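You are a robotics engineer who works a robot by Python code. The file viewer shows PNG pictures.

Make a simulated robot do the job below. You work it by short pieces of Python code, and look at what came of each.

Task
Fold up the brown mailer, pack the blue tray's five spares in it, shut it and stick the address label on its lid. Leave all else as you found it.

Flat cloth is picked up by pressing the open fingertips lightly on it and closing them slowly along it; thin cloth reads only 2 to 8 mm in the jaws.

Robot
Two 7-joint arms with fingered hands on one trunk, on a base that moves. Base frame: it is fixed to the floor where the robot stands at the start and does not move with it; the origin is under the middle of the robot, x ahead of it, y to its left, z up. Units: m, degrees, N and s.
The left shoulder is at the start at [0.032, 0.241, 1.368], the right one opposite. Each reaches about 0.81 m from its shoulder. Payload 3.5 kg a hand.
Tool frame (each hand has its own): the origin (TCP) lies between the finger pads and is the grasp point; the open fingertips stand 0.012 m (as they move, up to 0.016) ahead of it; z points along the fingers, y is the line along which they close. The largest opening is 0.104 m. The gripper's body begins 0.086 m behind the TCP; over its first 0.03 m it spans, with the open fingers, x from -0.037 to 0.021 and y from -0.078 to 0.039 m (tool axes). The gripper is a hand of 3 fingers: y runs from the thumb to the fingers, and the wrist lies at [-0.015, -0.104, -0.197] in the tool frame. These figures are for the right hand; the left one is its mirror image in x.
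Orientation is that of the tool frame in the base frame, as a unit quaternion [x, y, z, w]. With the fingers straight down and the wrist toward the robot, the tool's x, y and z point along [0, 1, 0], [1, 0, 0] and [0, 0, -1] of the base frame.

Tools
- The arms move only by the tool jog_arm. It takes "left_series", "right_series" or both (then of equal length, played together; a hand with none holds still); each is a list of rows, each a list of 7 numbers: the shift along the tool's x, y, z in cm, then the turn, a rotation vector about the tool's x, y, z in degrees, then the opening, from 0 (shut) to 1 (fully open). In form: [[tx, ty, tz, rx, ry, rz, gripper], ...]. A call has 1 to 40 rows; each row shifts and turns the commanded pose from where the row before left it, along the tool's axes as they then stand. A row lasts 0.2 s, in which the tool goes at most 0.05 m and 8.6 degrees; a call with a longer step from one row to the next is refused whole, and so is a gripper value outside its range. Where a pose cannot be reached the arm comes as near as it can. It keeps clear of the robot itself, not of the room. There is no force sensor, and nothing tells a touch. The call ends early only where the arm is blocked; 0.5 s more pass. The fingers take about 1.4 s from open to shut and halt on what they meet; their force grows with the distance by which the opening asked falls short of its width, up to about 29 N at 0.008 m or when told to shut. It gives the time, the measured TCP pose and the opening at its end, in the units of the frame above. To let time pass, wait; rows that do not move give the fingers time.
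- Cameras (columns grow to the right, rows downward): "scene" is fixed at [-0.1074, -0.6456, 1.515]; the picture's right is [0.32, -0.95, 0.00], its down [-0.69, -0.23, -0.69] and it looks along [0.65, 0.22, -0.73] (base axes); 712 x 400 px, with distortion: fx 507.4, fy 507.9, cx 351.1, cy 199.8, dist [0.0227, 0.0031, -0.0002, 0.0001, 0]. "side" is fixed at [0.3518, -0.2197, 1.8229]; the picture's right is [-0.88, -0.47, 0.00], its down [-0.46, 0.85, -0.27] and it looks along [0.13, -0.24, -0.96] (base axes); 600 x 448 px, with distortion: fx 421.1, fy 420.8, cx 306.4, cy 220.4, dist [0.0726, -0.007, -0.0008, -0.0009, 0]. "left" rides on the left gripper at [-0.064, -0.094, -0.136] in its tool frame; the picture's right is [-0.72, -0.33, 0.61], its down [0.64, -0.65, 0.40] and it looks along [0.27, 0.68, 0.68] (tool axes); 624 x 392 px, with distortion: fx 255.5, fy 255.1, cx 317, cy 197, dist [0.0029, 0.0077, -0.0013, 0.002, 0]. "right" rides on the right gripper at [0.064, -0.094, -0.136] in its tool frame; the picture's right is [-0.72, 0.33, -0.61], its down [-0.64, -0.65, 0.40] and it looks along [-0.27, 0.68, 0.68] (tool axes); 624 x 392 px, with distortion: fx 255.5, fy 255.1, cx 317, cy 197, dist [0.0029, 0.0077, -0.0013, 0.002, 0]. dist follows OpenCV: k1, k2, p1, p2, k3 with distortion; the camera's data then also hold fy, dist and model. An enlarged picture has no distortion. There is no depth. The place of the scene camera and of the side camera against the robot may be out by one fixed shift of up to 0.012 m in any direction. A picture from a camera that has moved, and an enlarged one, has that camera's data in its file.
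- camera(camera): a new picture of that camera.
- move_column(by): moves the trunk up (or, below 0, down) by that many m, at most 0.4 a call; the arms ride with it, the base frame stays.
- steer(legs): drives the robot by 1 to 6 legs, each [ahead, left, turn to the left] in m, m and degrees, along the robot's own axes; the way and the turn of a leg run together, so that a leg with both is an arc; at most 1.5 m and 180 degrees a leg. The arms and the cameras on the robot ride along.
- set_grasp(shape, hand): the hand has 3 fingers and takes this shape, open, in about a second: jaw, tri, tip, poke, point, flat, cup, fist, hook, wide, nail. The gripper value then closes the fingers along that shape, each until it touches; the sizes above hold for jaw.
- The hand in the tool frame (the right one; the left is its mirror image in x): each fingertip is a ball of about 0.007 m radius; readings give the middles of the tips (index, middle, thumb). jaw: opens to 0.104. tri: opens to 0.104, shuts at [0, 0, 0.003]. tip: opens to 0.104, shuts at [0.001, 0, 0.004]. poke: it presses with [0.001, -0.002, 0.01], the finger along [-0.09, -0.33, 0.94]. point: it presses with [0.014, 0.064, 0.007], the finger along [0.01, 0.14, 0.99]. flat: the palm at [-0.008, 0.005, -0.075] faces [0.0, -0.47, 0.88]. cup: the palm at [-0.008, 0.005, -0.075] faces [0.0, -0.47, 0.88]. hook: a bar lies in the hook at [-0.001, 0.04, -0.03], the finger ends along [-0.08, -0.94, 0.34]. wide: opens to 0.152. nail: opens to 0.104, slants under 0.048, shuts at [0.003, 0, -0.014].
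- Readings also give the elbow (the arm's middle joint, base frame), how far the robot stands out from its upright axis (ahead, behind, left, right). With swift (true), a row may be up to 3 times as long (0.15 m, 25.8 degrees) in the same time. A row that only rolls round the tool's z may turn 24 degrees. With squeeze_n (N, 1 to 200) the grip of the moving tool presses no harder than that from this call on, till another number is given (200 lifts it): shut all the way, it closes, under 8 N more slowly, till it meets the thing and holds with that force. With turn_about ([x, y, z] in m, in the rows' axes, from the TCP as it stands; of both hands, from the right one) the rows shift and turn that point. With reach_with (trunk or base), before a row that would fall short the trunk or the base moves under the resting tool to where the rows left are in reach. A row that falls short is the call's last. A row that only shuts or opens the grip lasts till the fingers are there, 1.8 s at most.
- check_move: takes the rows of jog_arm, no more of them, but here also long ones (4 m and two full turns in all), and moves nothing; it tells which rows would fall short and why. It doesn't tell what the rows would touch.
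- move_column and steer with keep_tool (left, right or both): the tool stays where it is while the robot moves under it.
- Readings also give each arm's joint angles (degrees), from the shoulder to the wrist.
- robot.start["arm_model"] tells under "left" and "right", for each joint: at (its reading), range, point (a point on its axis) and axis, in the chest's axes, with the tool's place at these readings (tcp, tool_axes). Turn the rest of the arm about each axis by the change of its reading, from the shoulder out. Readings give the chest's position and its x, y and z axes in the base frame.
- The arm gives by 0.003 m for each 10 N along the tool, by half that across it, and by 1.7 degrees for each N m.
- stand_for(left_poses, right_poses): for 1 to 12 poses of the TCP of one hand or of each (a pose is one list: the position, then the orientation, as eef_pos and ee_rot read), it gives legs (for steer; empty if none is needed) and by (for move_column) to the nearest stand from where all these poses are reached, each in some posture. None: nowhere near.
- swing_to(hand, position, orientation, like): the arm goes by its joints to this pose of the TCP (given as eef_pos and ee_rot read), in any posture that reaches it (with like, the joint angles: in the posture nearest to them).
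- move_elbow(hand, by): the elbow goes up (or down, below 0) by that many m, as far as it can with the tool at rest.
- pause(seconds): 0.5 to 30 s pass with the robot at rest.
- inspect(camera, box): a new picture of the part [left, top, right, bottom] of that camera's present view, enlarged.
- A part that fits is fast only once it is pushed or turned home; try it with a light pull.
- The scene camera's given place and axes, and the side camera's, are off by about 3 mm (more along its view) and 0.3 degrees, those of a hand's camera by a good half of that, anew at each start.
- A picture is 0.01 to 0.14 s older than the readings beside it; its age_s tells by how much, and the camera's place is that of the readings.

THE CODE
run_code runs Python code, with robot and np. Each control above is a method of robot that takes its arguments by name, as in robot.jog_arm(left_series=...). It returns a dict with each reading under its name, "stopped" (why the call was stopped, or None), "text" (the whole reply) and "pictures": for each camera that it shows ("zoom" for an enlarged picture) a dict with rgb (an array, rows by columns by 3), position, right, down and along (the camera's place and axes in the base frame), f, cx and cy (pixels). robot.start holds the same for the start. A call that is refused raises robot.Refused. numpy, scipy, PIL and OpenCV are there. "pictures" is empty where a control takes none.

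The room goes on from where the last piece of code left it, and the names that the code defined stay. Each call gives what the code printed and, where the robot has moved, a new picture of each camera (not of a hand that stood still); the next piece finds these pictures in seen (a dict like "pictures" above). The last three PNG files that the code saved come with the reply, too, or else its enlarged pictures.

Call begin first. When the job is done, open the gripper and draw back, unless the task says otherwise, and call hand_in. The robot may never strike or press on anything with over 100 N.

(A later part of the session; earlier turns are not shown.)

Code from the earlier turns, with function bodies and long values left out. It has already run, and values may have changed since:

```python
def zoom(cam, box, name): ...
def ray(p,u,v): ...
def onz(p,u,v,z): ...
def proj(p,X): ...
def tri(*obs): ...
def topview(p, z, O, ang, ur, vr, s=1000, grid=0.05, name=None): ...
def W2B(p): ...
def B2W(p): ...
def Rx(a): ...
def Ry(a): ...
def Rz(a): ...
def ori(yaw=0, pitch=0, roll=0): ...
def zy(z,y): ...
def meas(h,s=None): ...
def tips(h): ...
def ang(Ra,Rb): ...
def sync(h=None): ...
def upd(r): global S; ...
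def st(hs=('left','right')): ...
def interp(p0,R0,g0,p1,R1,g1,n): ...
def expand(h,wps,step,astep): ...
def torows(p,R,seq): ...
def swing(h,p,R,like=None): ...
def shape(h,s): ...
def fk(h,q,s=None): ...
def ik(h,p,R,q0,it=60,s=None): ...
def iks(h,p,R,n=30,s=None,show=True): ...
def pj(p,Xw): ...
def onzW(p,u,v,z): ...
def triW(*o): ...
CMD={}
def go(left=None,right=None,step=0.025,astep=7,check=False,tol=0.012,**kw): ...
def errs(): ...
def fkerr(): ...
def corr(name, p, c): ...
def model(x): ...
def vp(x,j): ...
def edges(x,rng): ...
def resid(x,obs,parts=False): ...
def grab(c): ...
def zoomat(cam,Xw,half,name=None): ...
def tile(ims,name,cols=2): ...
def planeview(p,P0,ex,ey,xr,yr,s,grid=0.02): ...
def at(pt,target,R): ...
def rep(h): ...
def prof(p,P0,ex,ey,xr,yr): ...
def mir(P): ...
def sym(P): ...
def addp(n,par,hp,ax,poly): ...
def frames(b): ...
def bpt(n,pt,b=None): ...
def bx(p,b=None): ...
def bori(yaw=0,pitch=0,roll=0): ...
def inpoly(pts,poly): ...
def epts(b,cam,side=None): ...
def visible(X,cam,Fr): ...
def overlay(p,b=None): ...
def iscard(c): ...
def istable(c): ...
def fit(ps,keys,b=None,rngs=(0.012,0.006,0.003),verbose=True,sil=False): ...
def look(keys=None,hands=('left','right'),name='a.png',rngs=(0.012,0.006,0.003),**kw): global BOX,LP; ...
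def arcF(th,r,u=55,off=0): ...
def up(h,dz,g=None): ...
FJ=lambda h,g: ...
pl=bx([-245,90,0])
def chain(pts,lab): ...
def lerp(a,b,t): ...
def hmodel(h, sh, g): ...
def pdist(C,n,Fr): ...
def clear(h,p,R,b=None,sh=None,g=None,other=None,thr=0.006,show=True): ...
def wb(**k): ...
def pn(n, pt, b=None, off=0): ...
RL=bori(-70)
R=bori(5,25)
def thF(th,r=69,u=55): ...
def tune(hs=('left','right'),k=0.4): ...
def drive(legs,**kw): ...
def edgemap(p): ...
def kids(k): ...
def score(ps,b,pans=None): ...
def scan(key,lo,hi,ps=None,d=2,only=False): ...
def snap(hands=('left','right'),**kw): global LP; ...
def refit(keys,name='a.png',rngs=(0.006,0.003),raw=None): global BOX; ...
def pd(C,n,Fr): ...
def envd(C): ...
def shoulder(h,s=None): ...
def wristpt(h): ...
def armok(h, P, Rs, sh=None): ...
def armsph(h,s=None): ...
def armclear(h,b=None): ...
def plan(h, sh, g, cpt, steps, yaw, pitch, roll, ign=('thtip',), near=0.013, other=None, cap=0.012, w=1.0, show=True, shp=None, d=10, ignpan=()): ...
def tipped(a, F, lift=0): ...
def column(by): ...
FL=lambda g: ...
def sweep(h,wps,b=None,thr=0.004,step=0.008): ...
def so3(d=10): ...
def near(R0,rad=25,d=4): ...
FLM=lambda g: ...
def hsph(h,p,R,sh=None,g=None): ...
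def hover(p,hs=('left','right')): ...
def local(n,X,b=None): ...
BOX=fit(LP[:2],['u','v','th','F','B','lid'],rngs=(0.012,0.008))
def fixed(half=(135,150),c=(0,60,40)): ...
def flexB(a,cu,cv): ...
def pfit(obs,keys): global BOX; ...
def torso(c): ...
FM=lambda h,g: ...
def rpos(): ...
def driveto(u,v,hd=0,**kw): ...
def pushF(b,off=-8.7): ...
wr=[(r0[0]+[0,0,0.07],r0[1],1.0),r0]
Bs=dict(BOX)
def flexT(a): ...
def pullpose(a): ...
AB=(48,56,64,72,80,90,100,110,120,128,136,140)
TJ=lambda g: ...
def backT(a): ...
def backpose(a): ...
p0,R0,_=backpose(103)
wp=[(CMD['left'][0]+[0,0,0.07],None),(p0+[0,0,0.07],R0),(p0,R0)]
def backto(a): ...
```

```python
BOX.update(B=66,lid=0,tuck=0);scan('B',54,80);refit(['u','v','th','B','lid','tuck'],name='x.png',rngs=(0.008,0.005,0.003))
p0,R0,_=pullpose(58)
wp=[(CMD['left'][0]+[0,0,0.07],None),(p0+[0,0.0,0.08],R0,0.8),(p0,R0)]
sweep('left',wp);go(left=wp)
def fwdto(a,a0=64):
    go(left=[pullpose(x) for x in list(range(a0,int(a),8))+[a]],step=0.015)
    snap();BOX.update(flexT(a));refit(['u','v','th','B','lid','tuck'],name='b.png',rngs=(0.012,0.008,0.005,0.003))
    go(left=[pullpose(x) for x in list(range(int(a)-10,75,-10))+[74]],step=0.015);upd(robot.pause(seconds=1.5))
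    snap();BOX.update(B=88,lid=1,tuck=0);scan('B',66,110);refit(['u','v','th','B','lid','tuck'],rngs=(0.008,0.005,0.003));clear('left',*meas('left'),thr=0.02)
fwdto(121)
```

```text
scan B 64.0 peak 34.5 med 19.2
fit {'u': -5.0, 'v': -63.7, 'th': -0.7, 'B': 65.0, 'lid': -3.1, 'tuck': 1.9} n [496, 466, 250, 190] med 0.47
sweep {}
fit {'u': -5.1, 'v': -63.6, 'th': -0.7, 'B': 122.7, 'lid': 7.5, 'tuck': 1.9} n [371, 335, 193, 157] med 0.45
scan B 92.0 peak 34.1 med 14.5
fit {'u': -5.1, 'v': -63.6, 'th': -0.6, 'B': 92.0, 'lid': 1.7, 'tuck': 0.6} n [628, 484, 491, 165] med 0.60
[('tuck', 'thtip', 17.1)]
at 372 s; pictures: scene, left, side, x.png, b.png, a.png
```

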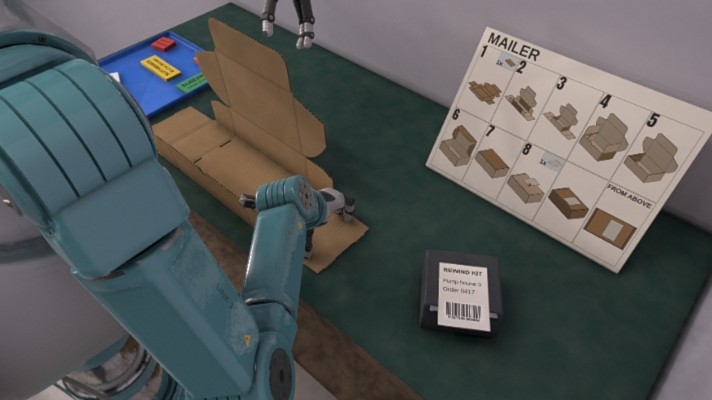

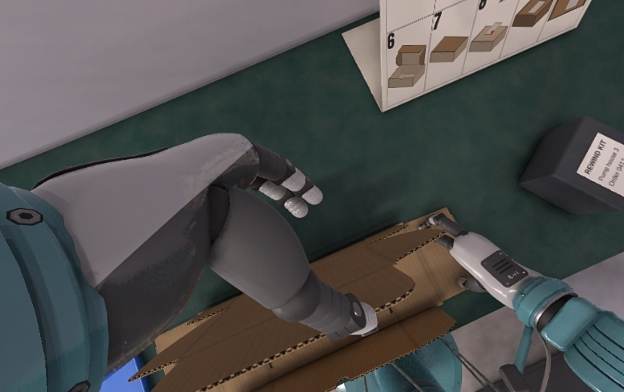

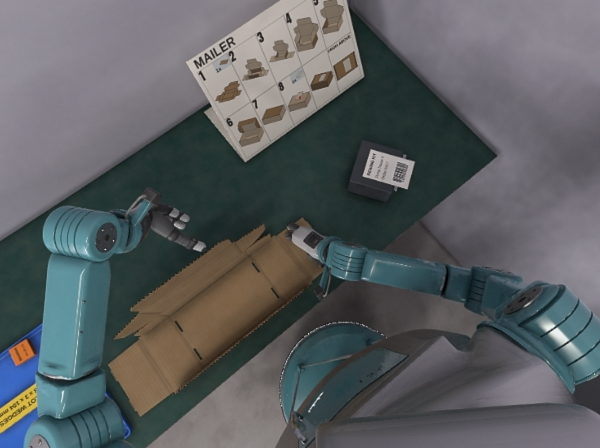

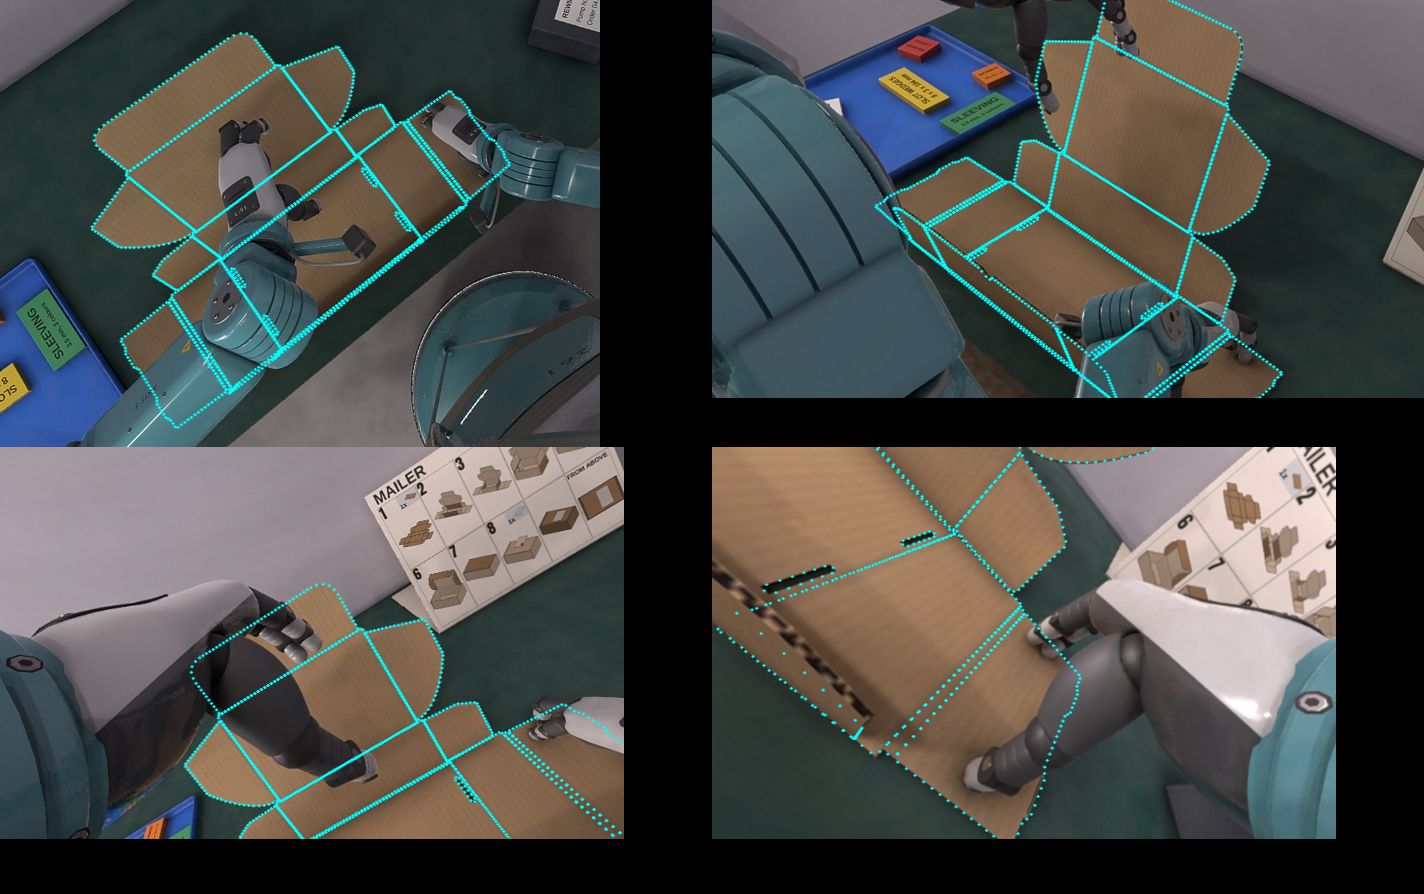

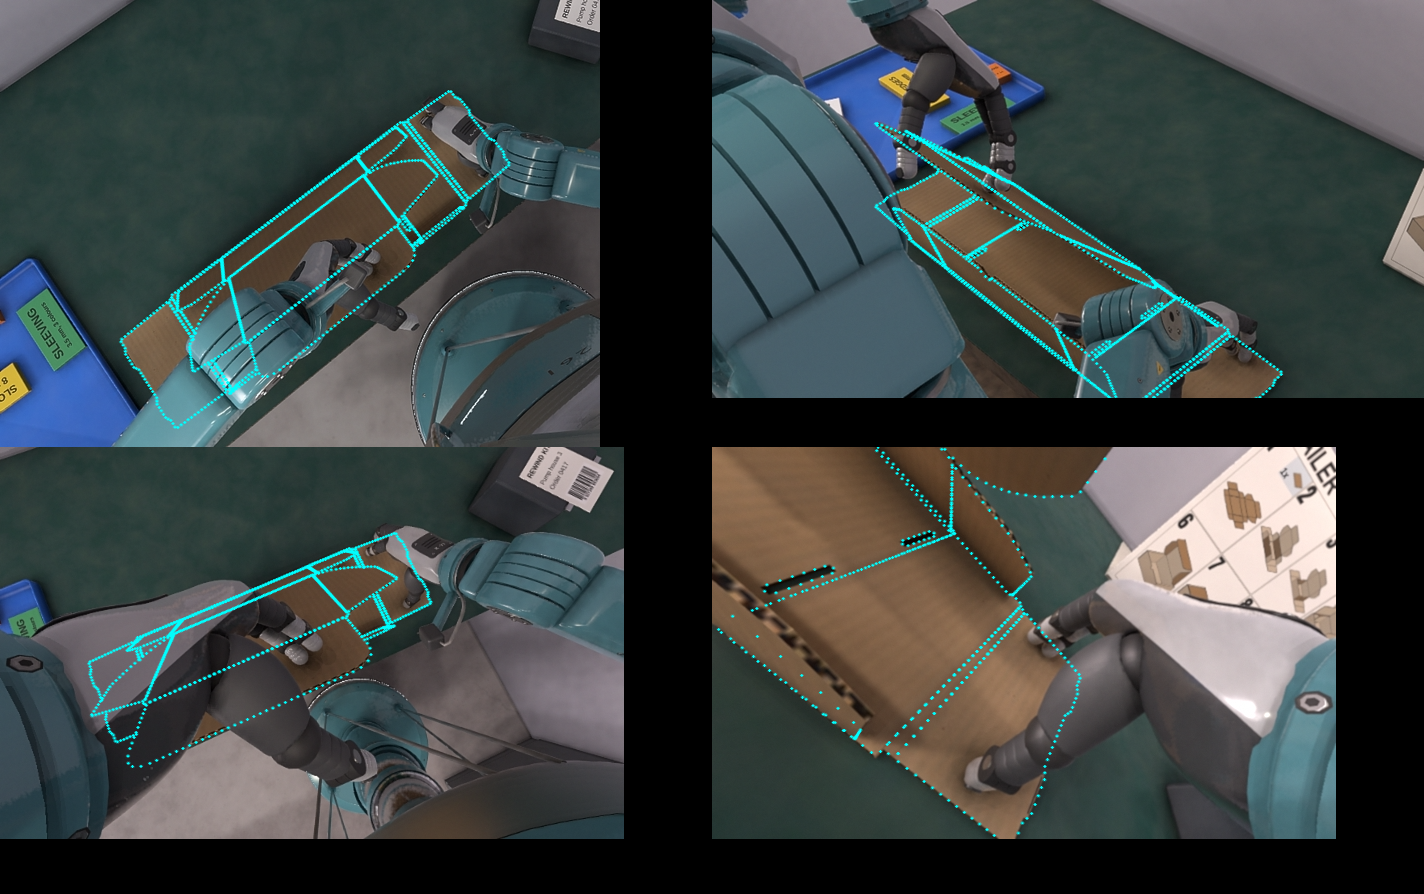

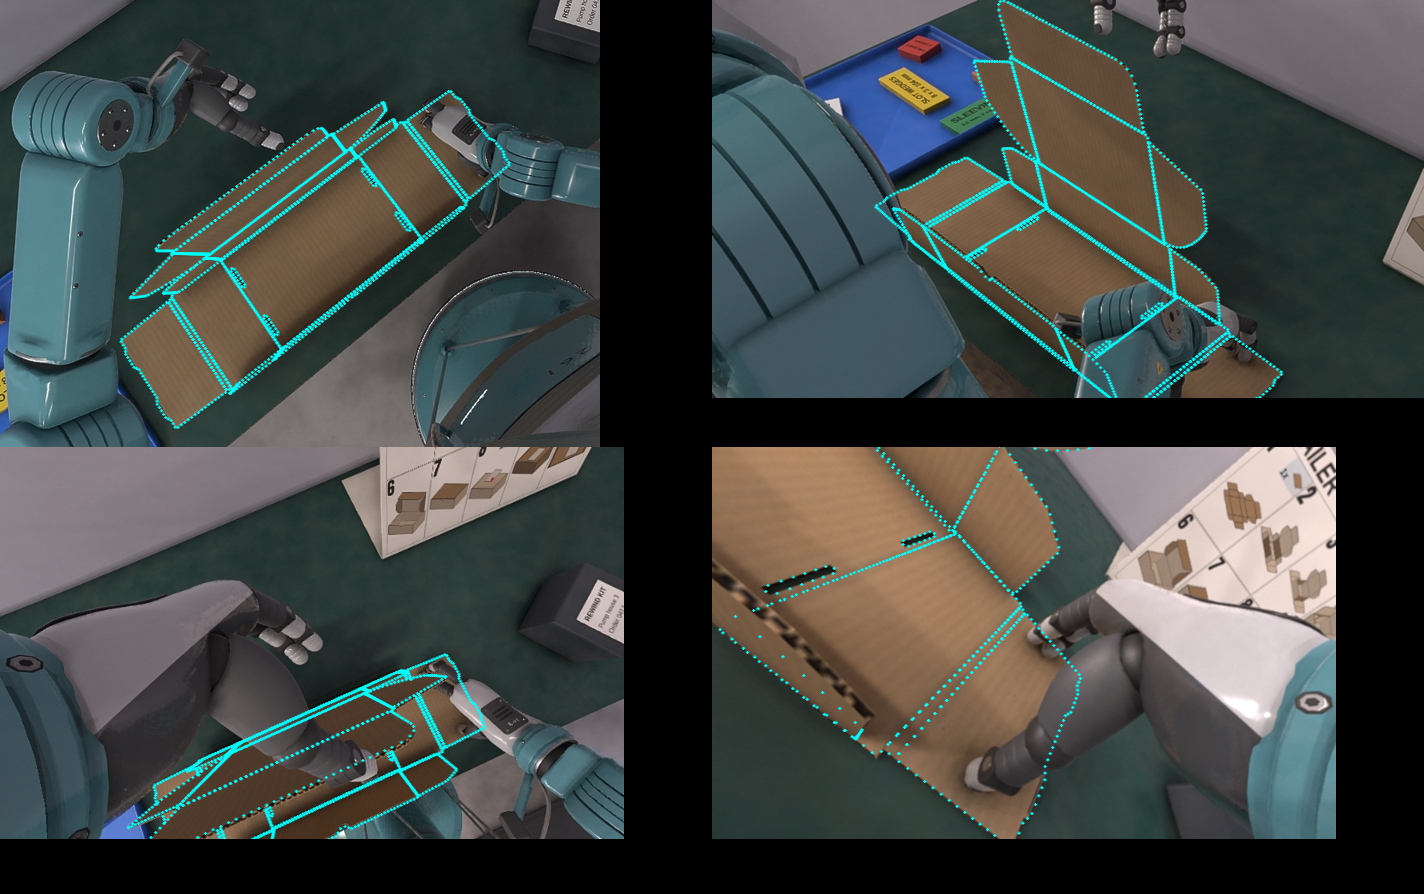

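```python
def backT(a):
    b=dict(Bs);k=min(1,max(0,(92-a)/15));b.update(B=a,lid=1.5-k*4,tuck=0);return b
p0,R0,_=backpose(99)
wp=[(CMD['left'][0]+[0,0,0.07],None),(p0+[0,0,0.07],R0),(p0,R0)]
go(left=wp)
def backto(a):
    go(left=[backpose(x) for x in (92,85,a)],step=0.012)
    snap();BOX.update(backT(a));refit(['u','v','th','B','lid','tuck'],name='b.png',rngs=(0.012,0.008,0.005,0.003))
    go(left=[backpose(x) for x in (85,92,99)],step=0.012);upd(robot.pause(seconds=1))
    snap();BOX.update(B=89,lid=0,tuck=0);scan('B',74,98);refit(['u','v','th','B','lid','tuck'],rngs=(0.008,0.005,0.003))
backto(79)
```

```text
fit {'u': -4.9, 'v': -63.9, 'th': -0.7, 'B': 77.4, 'lid': -0.7, 'tuck': 1.1} n [550, 475, 88, 183] med 0.49
scan B 84.0 peak 31.7 med 13.6
fit {'u': -5.2, 'v': -64.2, 'th': -0.7, 'B': 84.0, 'lid': -0.6, 'tuck': 2.3} n [527, 489, 187, 180] med 0.60
at 385 s; pictures: scene, left, side, b.png, a.png
```

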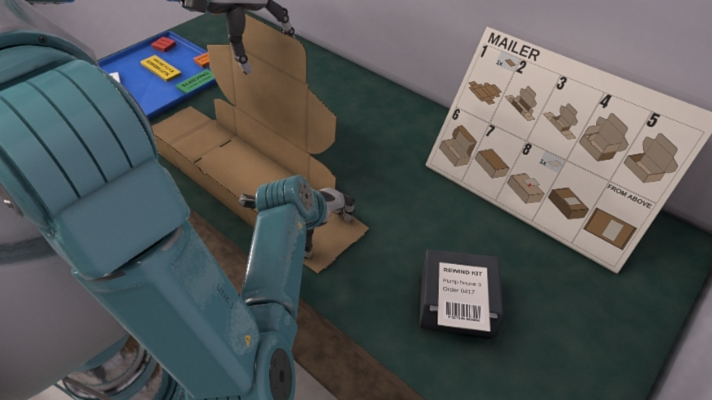

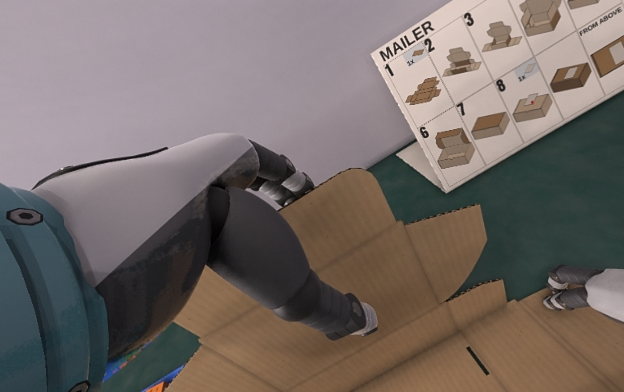

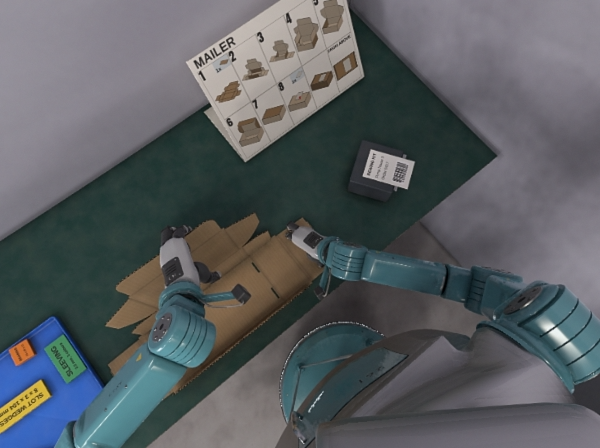

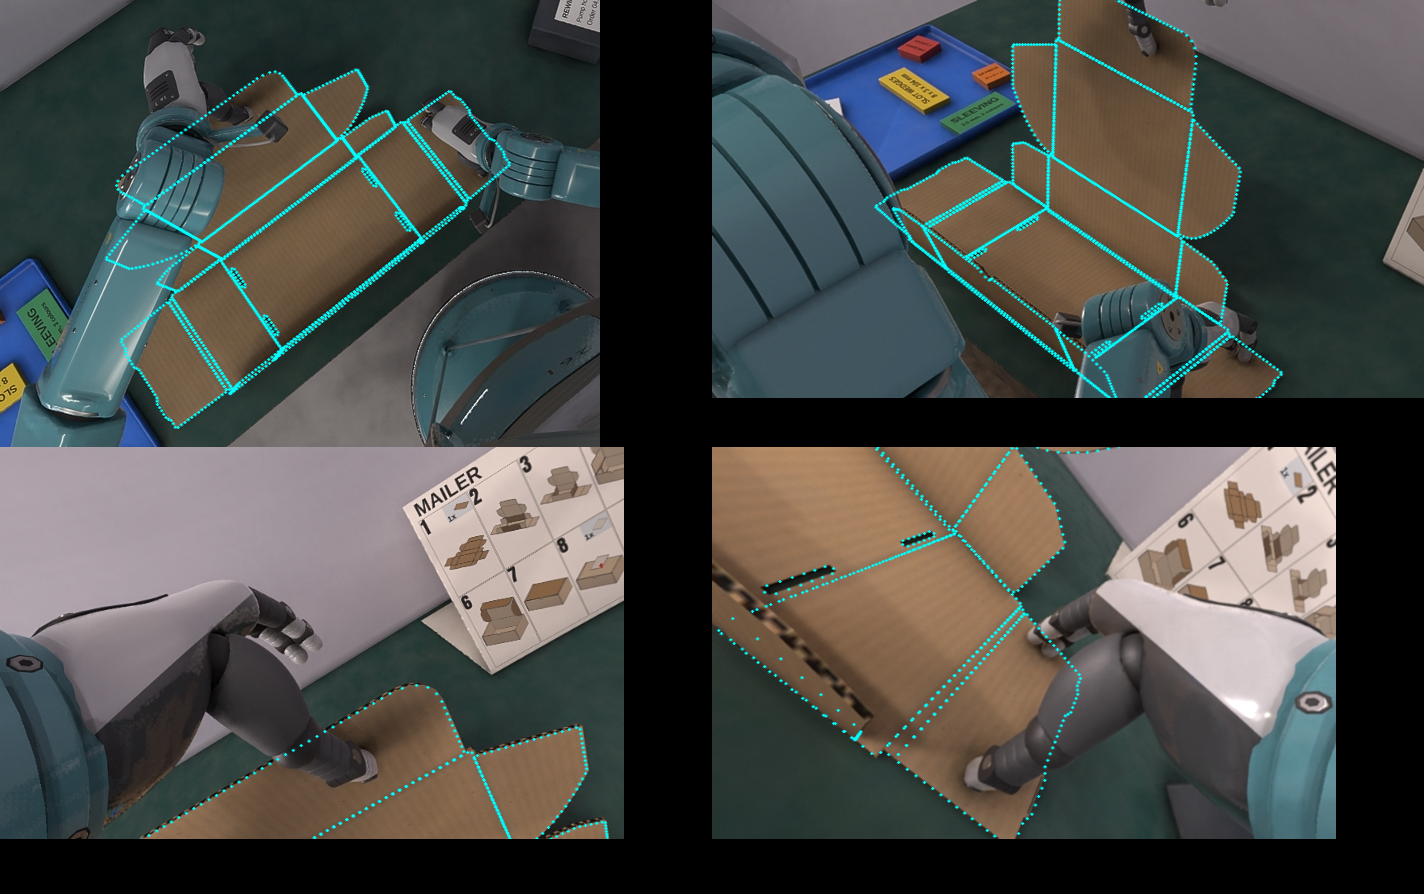

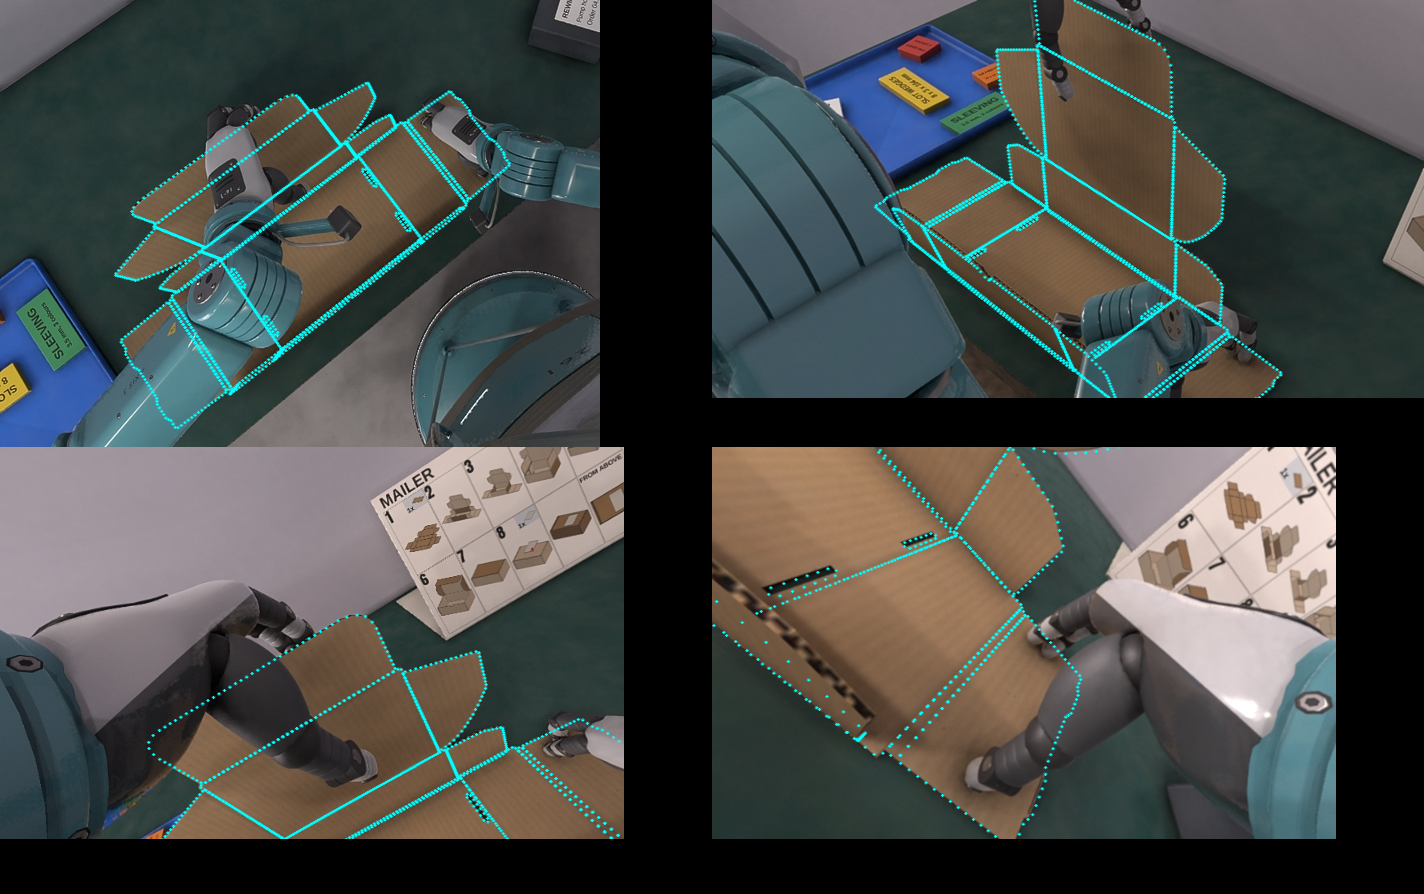

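```python
p0,R0,_=pullpose(76)
wp=[(CMD['left'][0]+[0,0,0.06],None),(p0+[0,0.0,0.07],R0,0.8),(p0,R0)]
sweep('left',wp);go(left=wp)
def nudge(a):
    def pose(x):
        b=dict(Bs);b.update(B=x,lid=1,tuck=1);R_=ori(15,-40,20);return at(FM('left',0.8),pn('tuck',(55,351),b,-12),R_),R_,0.8
    go(left=[pose(a)],step=0.008)
    snap();BOX.update(B=a,lid=1,tuck=1);refit(['u','v','th','B','lid','tuck'],name='b.png',rngs=(0.012,0.008,0.005,0.003))
    go(left=[pose(80)],step=0.008);upd(robot.pause(seconds=1))
    snap();BOX.update(B=88,lid=0,tuck=0);scan('B',74,98);refit(['u','v','th','B','lid','tuck'],rngs=(0.008,0.005,0.003))
nudge(91)
```

```text
sweep {('tuck', 'ix'): (-3.9, [42, 3, 292]), ('tuck', 'md'): (0.6, [42, 3, 299])}
fit {'u': -5.2, 'v': -63.9, 'th': -0.6, 'B': 91.0, 'lid': -0.3, 'tuck': 1.3} n [614, 484, 378, 163] med 0.57
scan B 92.0 peak 35.6 med 18.7
fit {'u': -5.3, 'v': -63.6, 'th': -0.6, 'B': 91.3, 'lid': -0.3, 'tuck': 1.3} n [631, 483, 463, 165] med 0.72
at 396 s; pictures: scene, left, side, b.png, a.png
```

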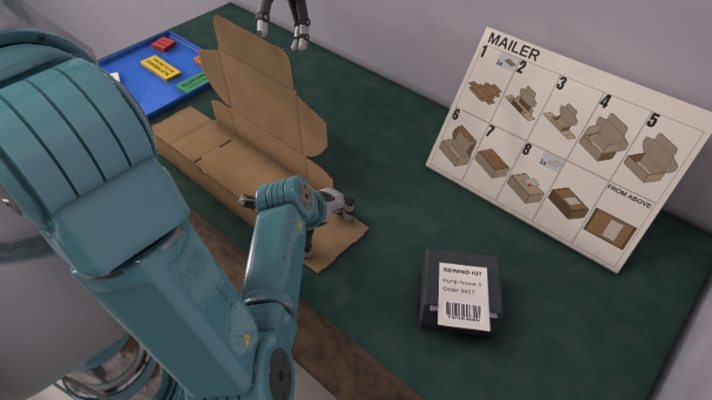

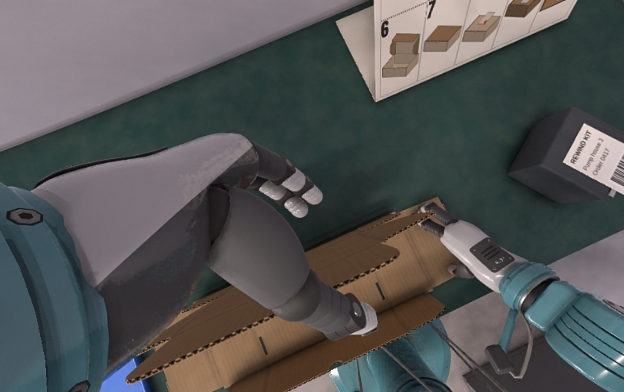

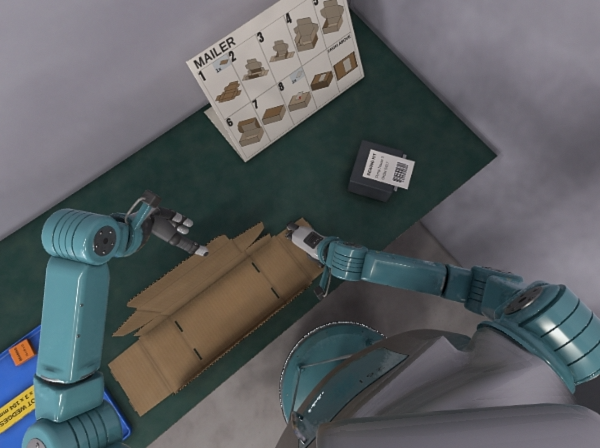

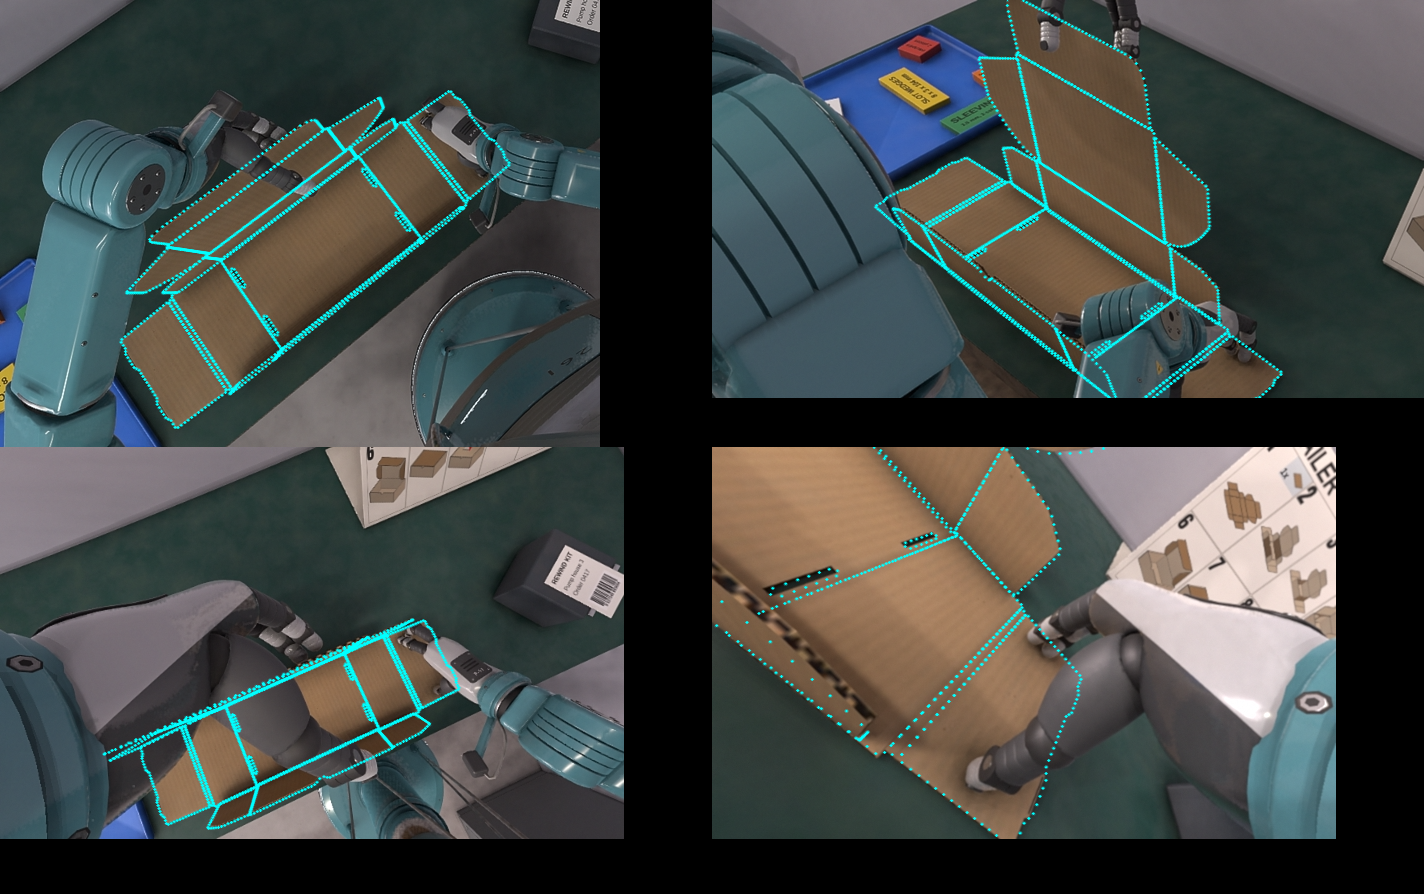

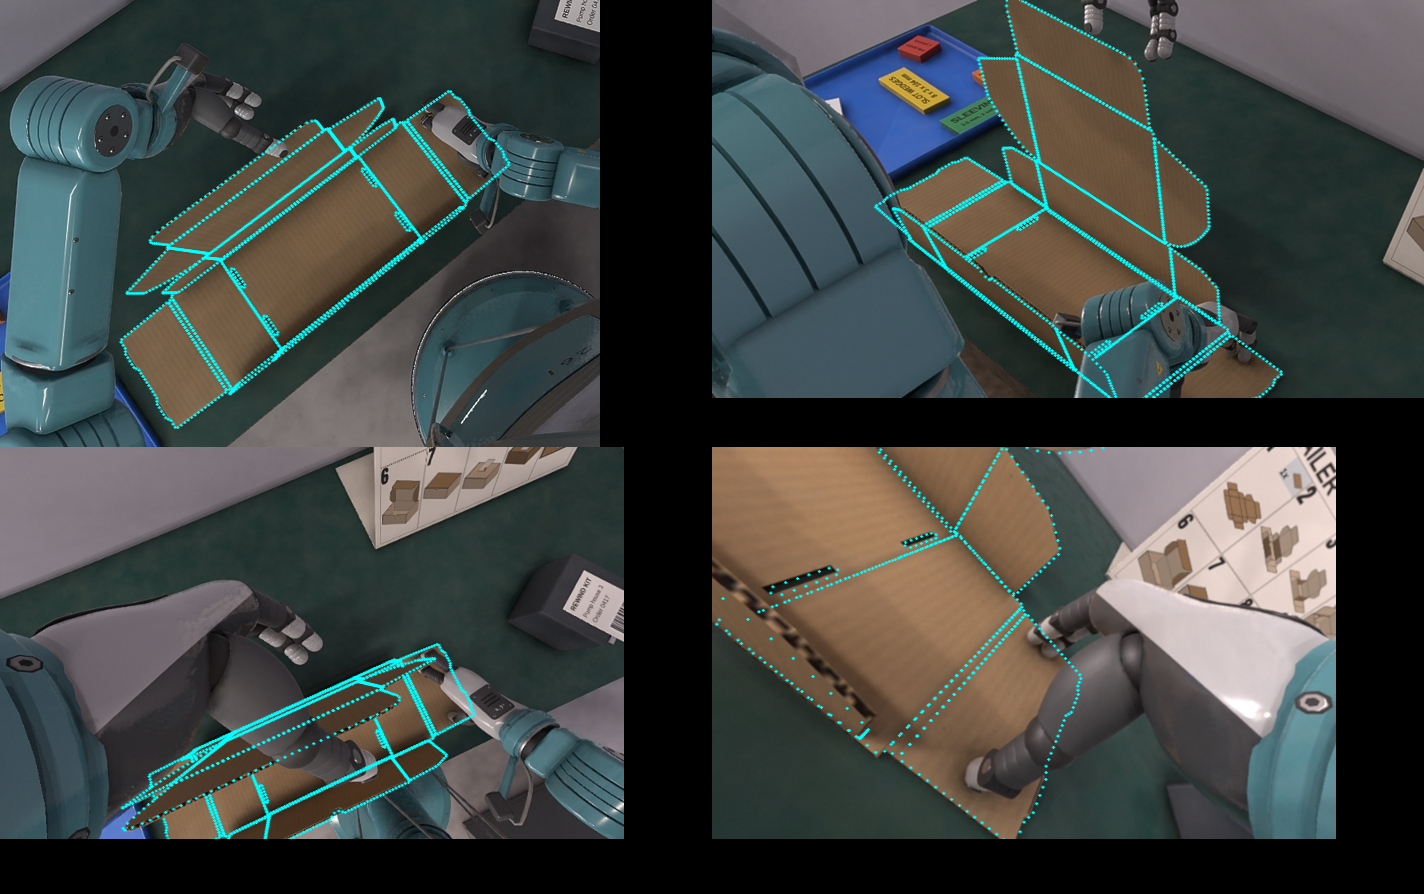

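```python
wl=[(CMD['left'][0]+[0,0,0.07],None),([-0.02,-0.12,0.36],ori(0,-10,10)),([-0.08,-0.11,0.22],ori(-50,5),0.6)]
sweep('left',wl);go(left=wl,check=True);go(left=wl,right=[up('right',0.14)])
shape('right','nail');go(right=[(None,None,0.4)])
driveto(0.0,-0.54,0,keep_tool='both');st()
RL=bori(-72);pl=bx([-28,18,8.0])
for a in (128,138): clear('left',pl,RL,wb(F=a),'jaw',0.6,thr=0.02)
R=bori(5,25)
wl=[(pl+[0,-0.01,0.11],RL),(pl+[0,0,0.02],RL)];wr=[(thF(70,68)+[0.04,-0.01,0.08],R),(thF(70,68)+[0,-0.005,0.03],R)]
sweep('left',wl);sweep('right',wr)
go(left=wl,right=wr);tune()
go(left=[(pl,RL)],step=0.005);rep('left')
snap();refit(['u','v','th','F','B','lid'],rngs=(0.008,0.005,0.003))
```

```text
sweep {}
left hand would fall short: row 12, 13, 14, 15, 16 (row 12: joint 4 at its end (1 is at the shoulder); short by 0.017 m and 6.0 degrees; another posture of the arm reaches the last pose; with reach_with the robot looks for a place from which the rows are in reach)
left fingertips at the last pose, as now bent (base frame): [[0.538, -0.148, 0.982], [0.554, -0.143, 0.982], [0.514, -0.052, 0.974]]
TEXT: ['left hand out of reach, approached as far as the arm can: row 12 (row 12: joint 4 at its end (1 is at the shoulder); short by 0.01 m and 3.0 degrees)']
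SHORT
left p [ -27.5 -114.3  334.6] err [ 52.5  -4.3 114.6] rot [-15.2  -2.3  39. ] w 64.0 jaw q [ 74  50 -62 144  64 -93  79] elb [-353 -210  454]
right p [235.  -70.3 145.2] err [-0.3 -1.7 -1.3] rot [ 0.1  0.1 -0.1] w 99.2 jaw q [ 11  24 -35 128   2 -86  35] elb [ 449 -365  233]
Traceback (most recent call last):
  File "code75", line 3, in <module>
    sweep('left',wl);go(left=wl,check=True);go(left=wl,right=[up('right',0.14)])
                                            ~~^^^^^^^^^^^^^^^^^^^^^^^^^^^^^^^^^^
RuntimeError: move fell short
at 401 s; pictures: scene, right, left, side
```

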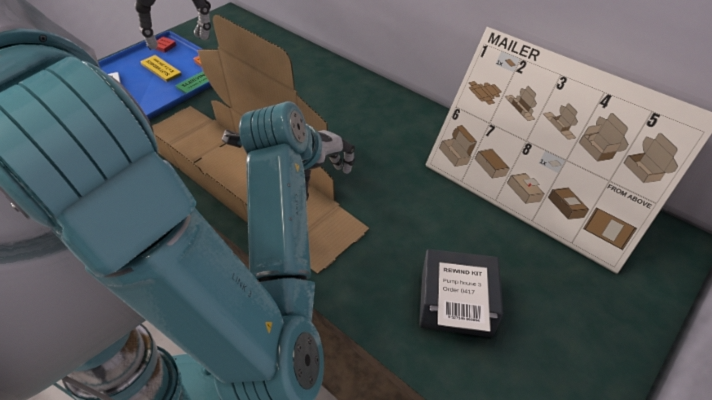

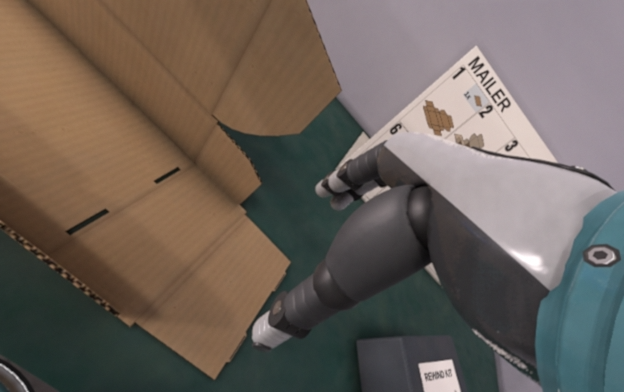

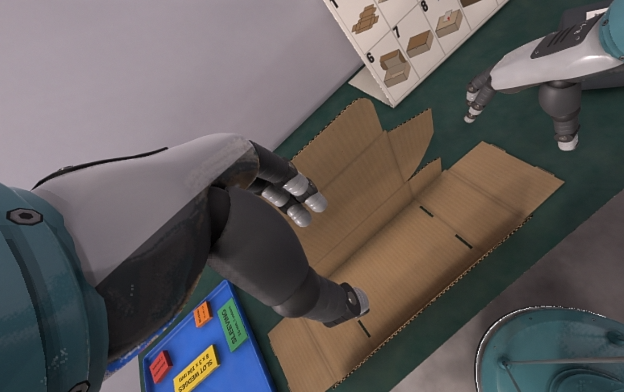

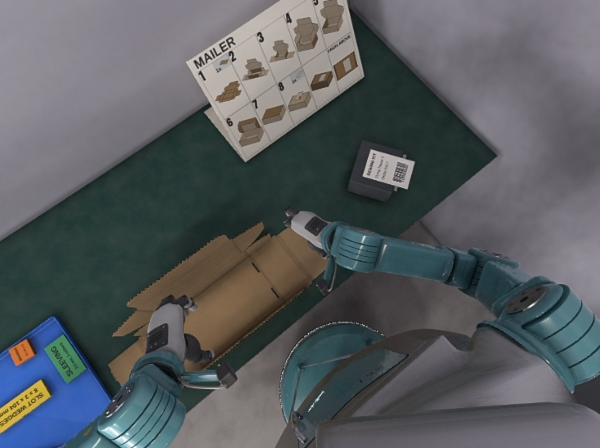

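```python
_go=go
def reach(left=None,right=None):
    seqs={h:expand(h,w,0.06,16) for h,w in (('left',left),('right',right)) if w}
    n=max(len(s) for s in seqs.values())
    for h in seqs: seqs[h]+= [seqs[h][-1]]*(n-len(seqs[h]))
    if n>40:
        k=np.unique(np.linspace(0,n-1,40).round().astype(int));seqs={h:[s[i] for i in k] for h,s in seqs.items()}
    return robot.check_move(**{h+'_series':torows(*CMD[h],s) for h,s in seqs.items()})['text']
def go(left=None,right=None,check=False,safe=True,**kw):
    if check or safe:
        t=reach(left,right);ok='every row is in reach' in t
        if check: print([l for l in t.split('\n') if 'fingertips' not in l]);return ok
        if not ok: raise RuntimeError('would fall short: '+' | '.join(l for l in t.split('\n') if 'fingertips' not in l))
    return _go(left=left,right=right,**kw)
shape('right','nail');go(right=[(None,None,0.4)])
driveto(0.0,-0.54,0,keep_tool='both');st()
RL=bori(-72);pl=bx([-28,18,8.0])
for a in (128,138): clear('left',pl,RL,wb(F=a),'jaw',0.6,thr=0.02)
R=bori(5,25)
wl=[([-0.06,-0.1,0.22],ori(-50,5),0.6),(pl+[0,-0.01,0.11],RL),(pl+[0,0,0.02],RL)];wr=[(thF(70,68)+[0.08,-0.01,0.08],R),(thF(70,68)+[0,-0.005,0.03],R)]
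sweep('left',wl);sweep('right',wr)
go(left=wl,right=wr);tune()
go(left=[(pl,RL)],step=0.005);rep('left')
snap();refit(['u','v','th','F','B','lid'],rngs=(0.008,0.005,0.003))
```

```text
base [   6. -537.] -0.42394699116232104
left p [ -29.1 -115.6  335.5] err [0. 0. 0.] rot [0. 0. 0.] w 63.4 jaw q [ 79  28 -69 120  57 -93  77] elb [-352 -218  454]
right p [236.2 -71.2 144.9] err [0. 0. 0.] rot [0. 0. 0.] w 42.0 nail q [ 17  33 -23 115  20 -75  26] elb [ 397 -416  264]
[('floor', 'thtip', -2.5), ('floor', 'ixtip', -4.0), ('floor', 'mdtip', -4.5), ('F', 'th0', 17.6), ('B', 'md1', 18.1), ('table', 'mdtip', -1.5)]
[('floor', 'thtip', -2.5), ('floor', 'ixtip', -4.0), ('floor', 'mdtip', -4.5), ('F', 'th1', 8.2), ('B', 'md1', 18.1), ('table', 'mdtip', -1.5)]
sweep {}
sweep {}
left err [ 2.2 -1.8  5.1] rot [-0.2 -0.1 -0. ] tips [[5.4, -42.4, 9.1], [2.7, -24.9, 10.1], [-68.6, -59.9, 9.7]] w 0.0631
fit {'u': -4.9, 'v': -64.5, 'th': -0.6, 'F': 84.8, 'B': 90.8, 'lid': -0.1} n [569, 485, 256, 371] med 0.75
at 411 s; pictures: scene, right, left, side, a.png
```

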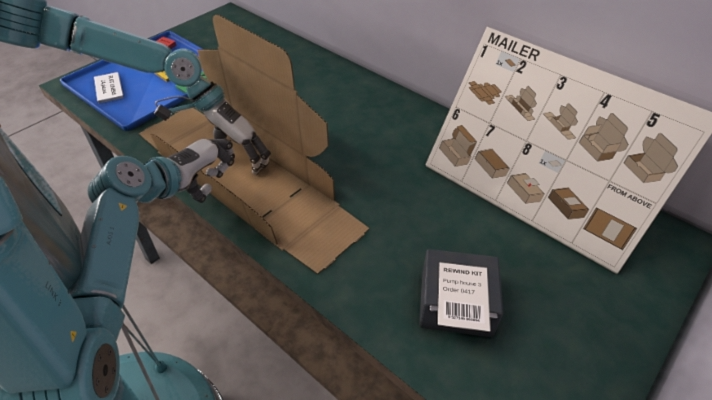

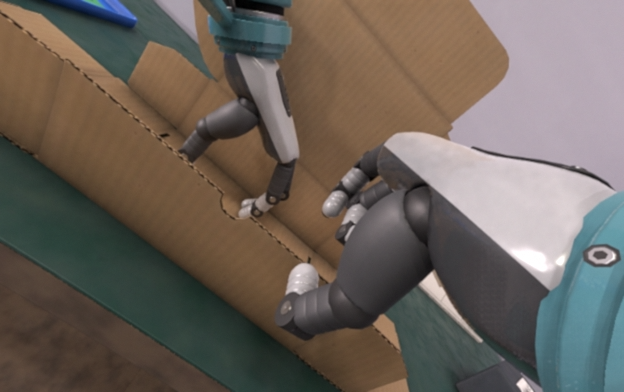

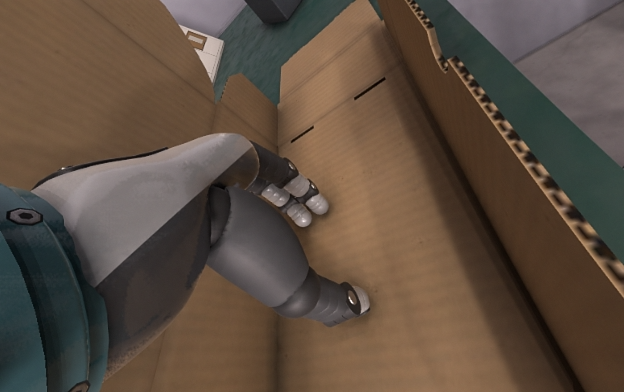

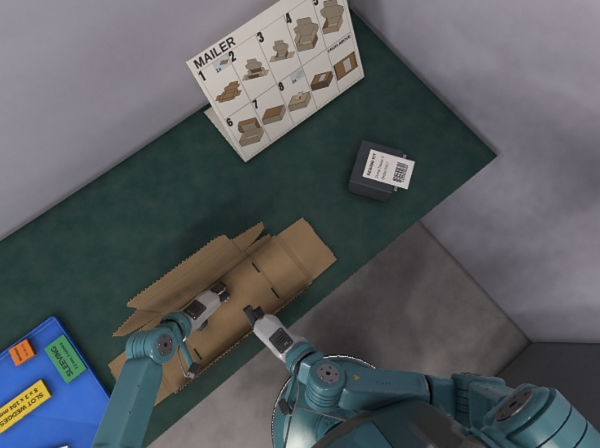

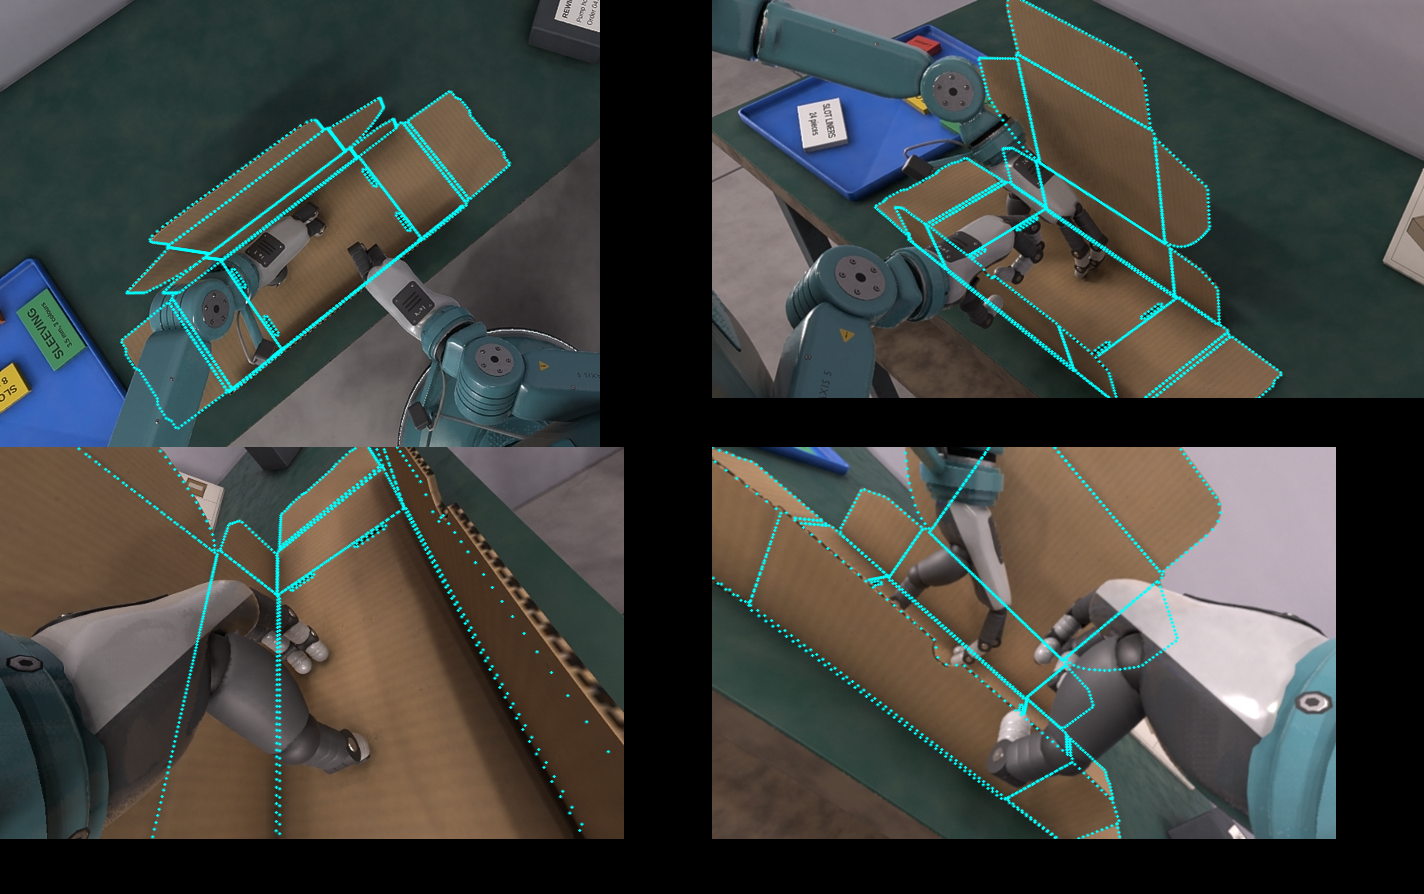

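```python
def foldF(a):
    go(right=[(thF(74,68),R)]+[(thF(x,68),R) for x in list(range(82,int(a),6))+[a]],step=0.008);rep('right')
    BOX['F']=a;snap();refit(['u','v','th','F'],name='b.png')
    go(right=[(thF(x,71),R) for x in range(int(a)-8,77,-8)],step=0.012)
    go(right=[(CMD['right'][0]+[0,-0.01,0.05],None)],step=0.012);upd(robot.pause(seconds=1))
    snap();scan('F',70,110,d=1);refit(['u','v','th','F','B'])
foldF(135)
```

```text
right err [ 0.5 -2.7  0.4] rot [-0.1  0.2 -0.1] tips [[46.0, -50.9, 78.2], [59.7, -91.9, 95.2], [50.8, -101.9, 55.9]] w 0.042
fit {'u': -5.0, 'v': -64.3, 'th': -0.6, 'F': 133.7} n [552, 447, 251, 200] med 0.46
scan F 93.0 peak 18.0 med 10.3
fit {'u': -4.5, 'v': -63.2, 'th': -0.3, 'F': 93.0, 'B': 90.0} n [578, 462, 288, 327] med 0.55
at 419 s; pictures: scene, right, left, side, b.png, a.png
```

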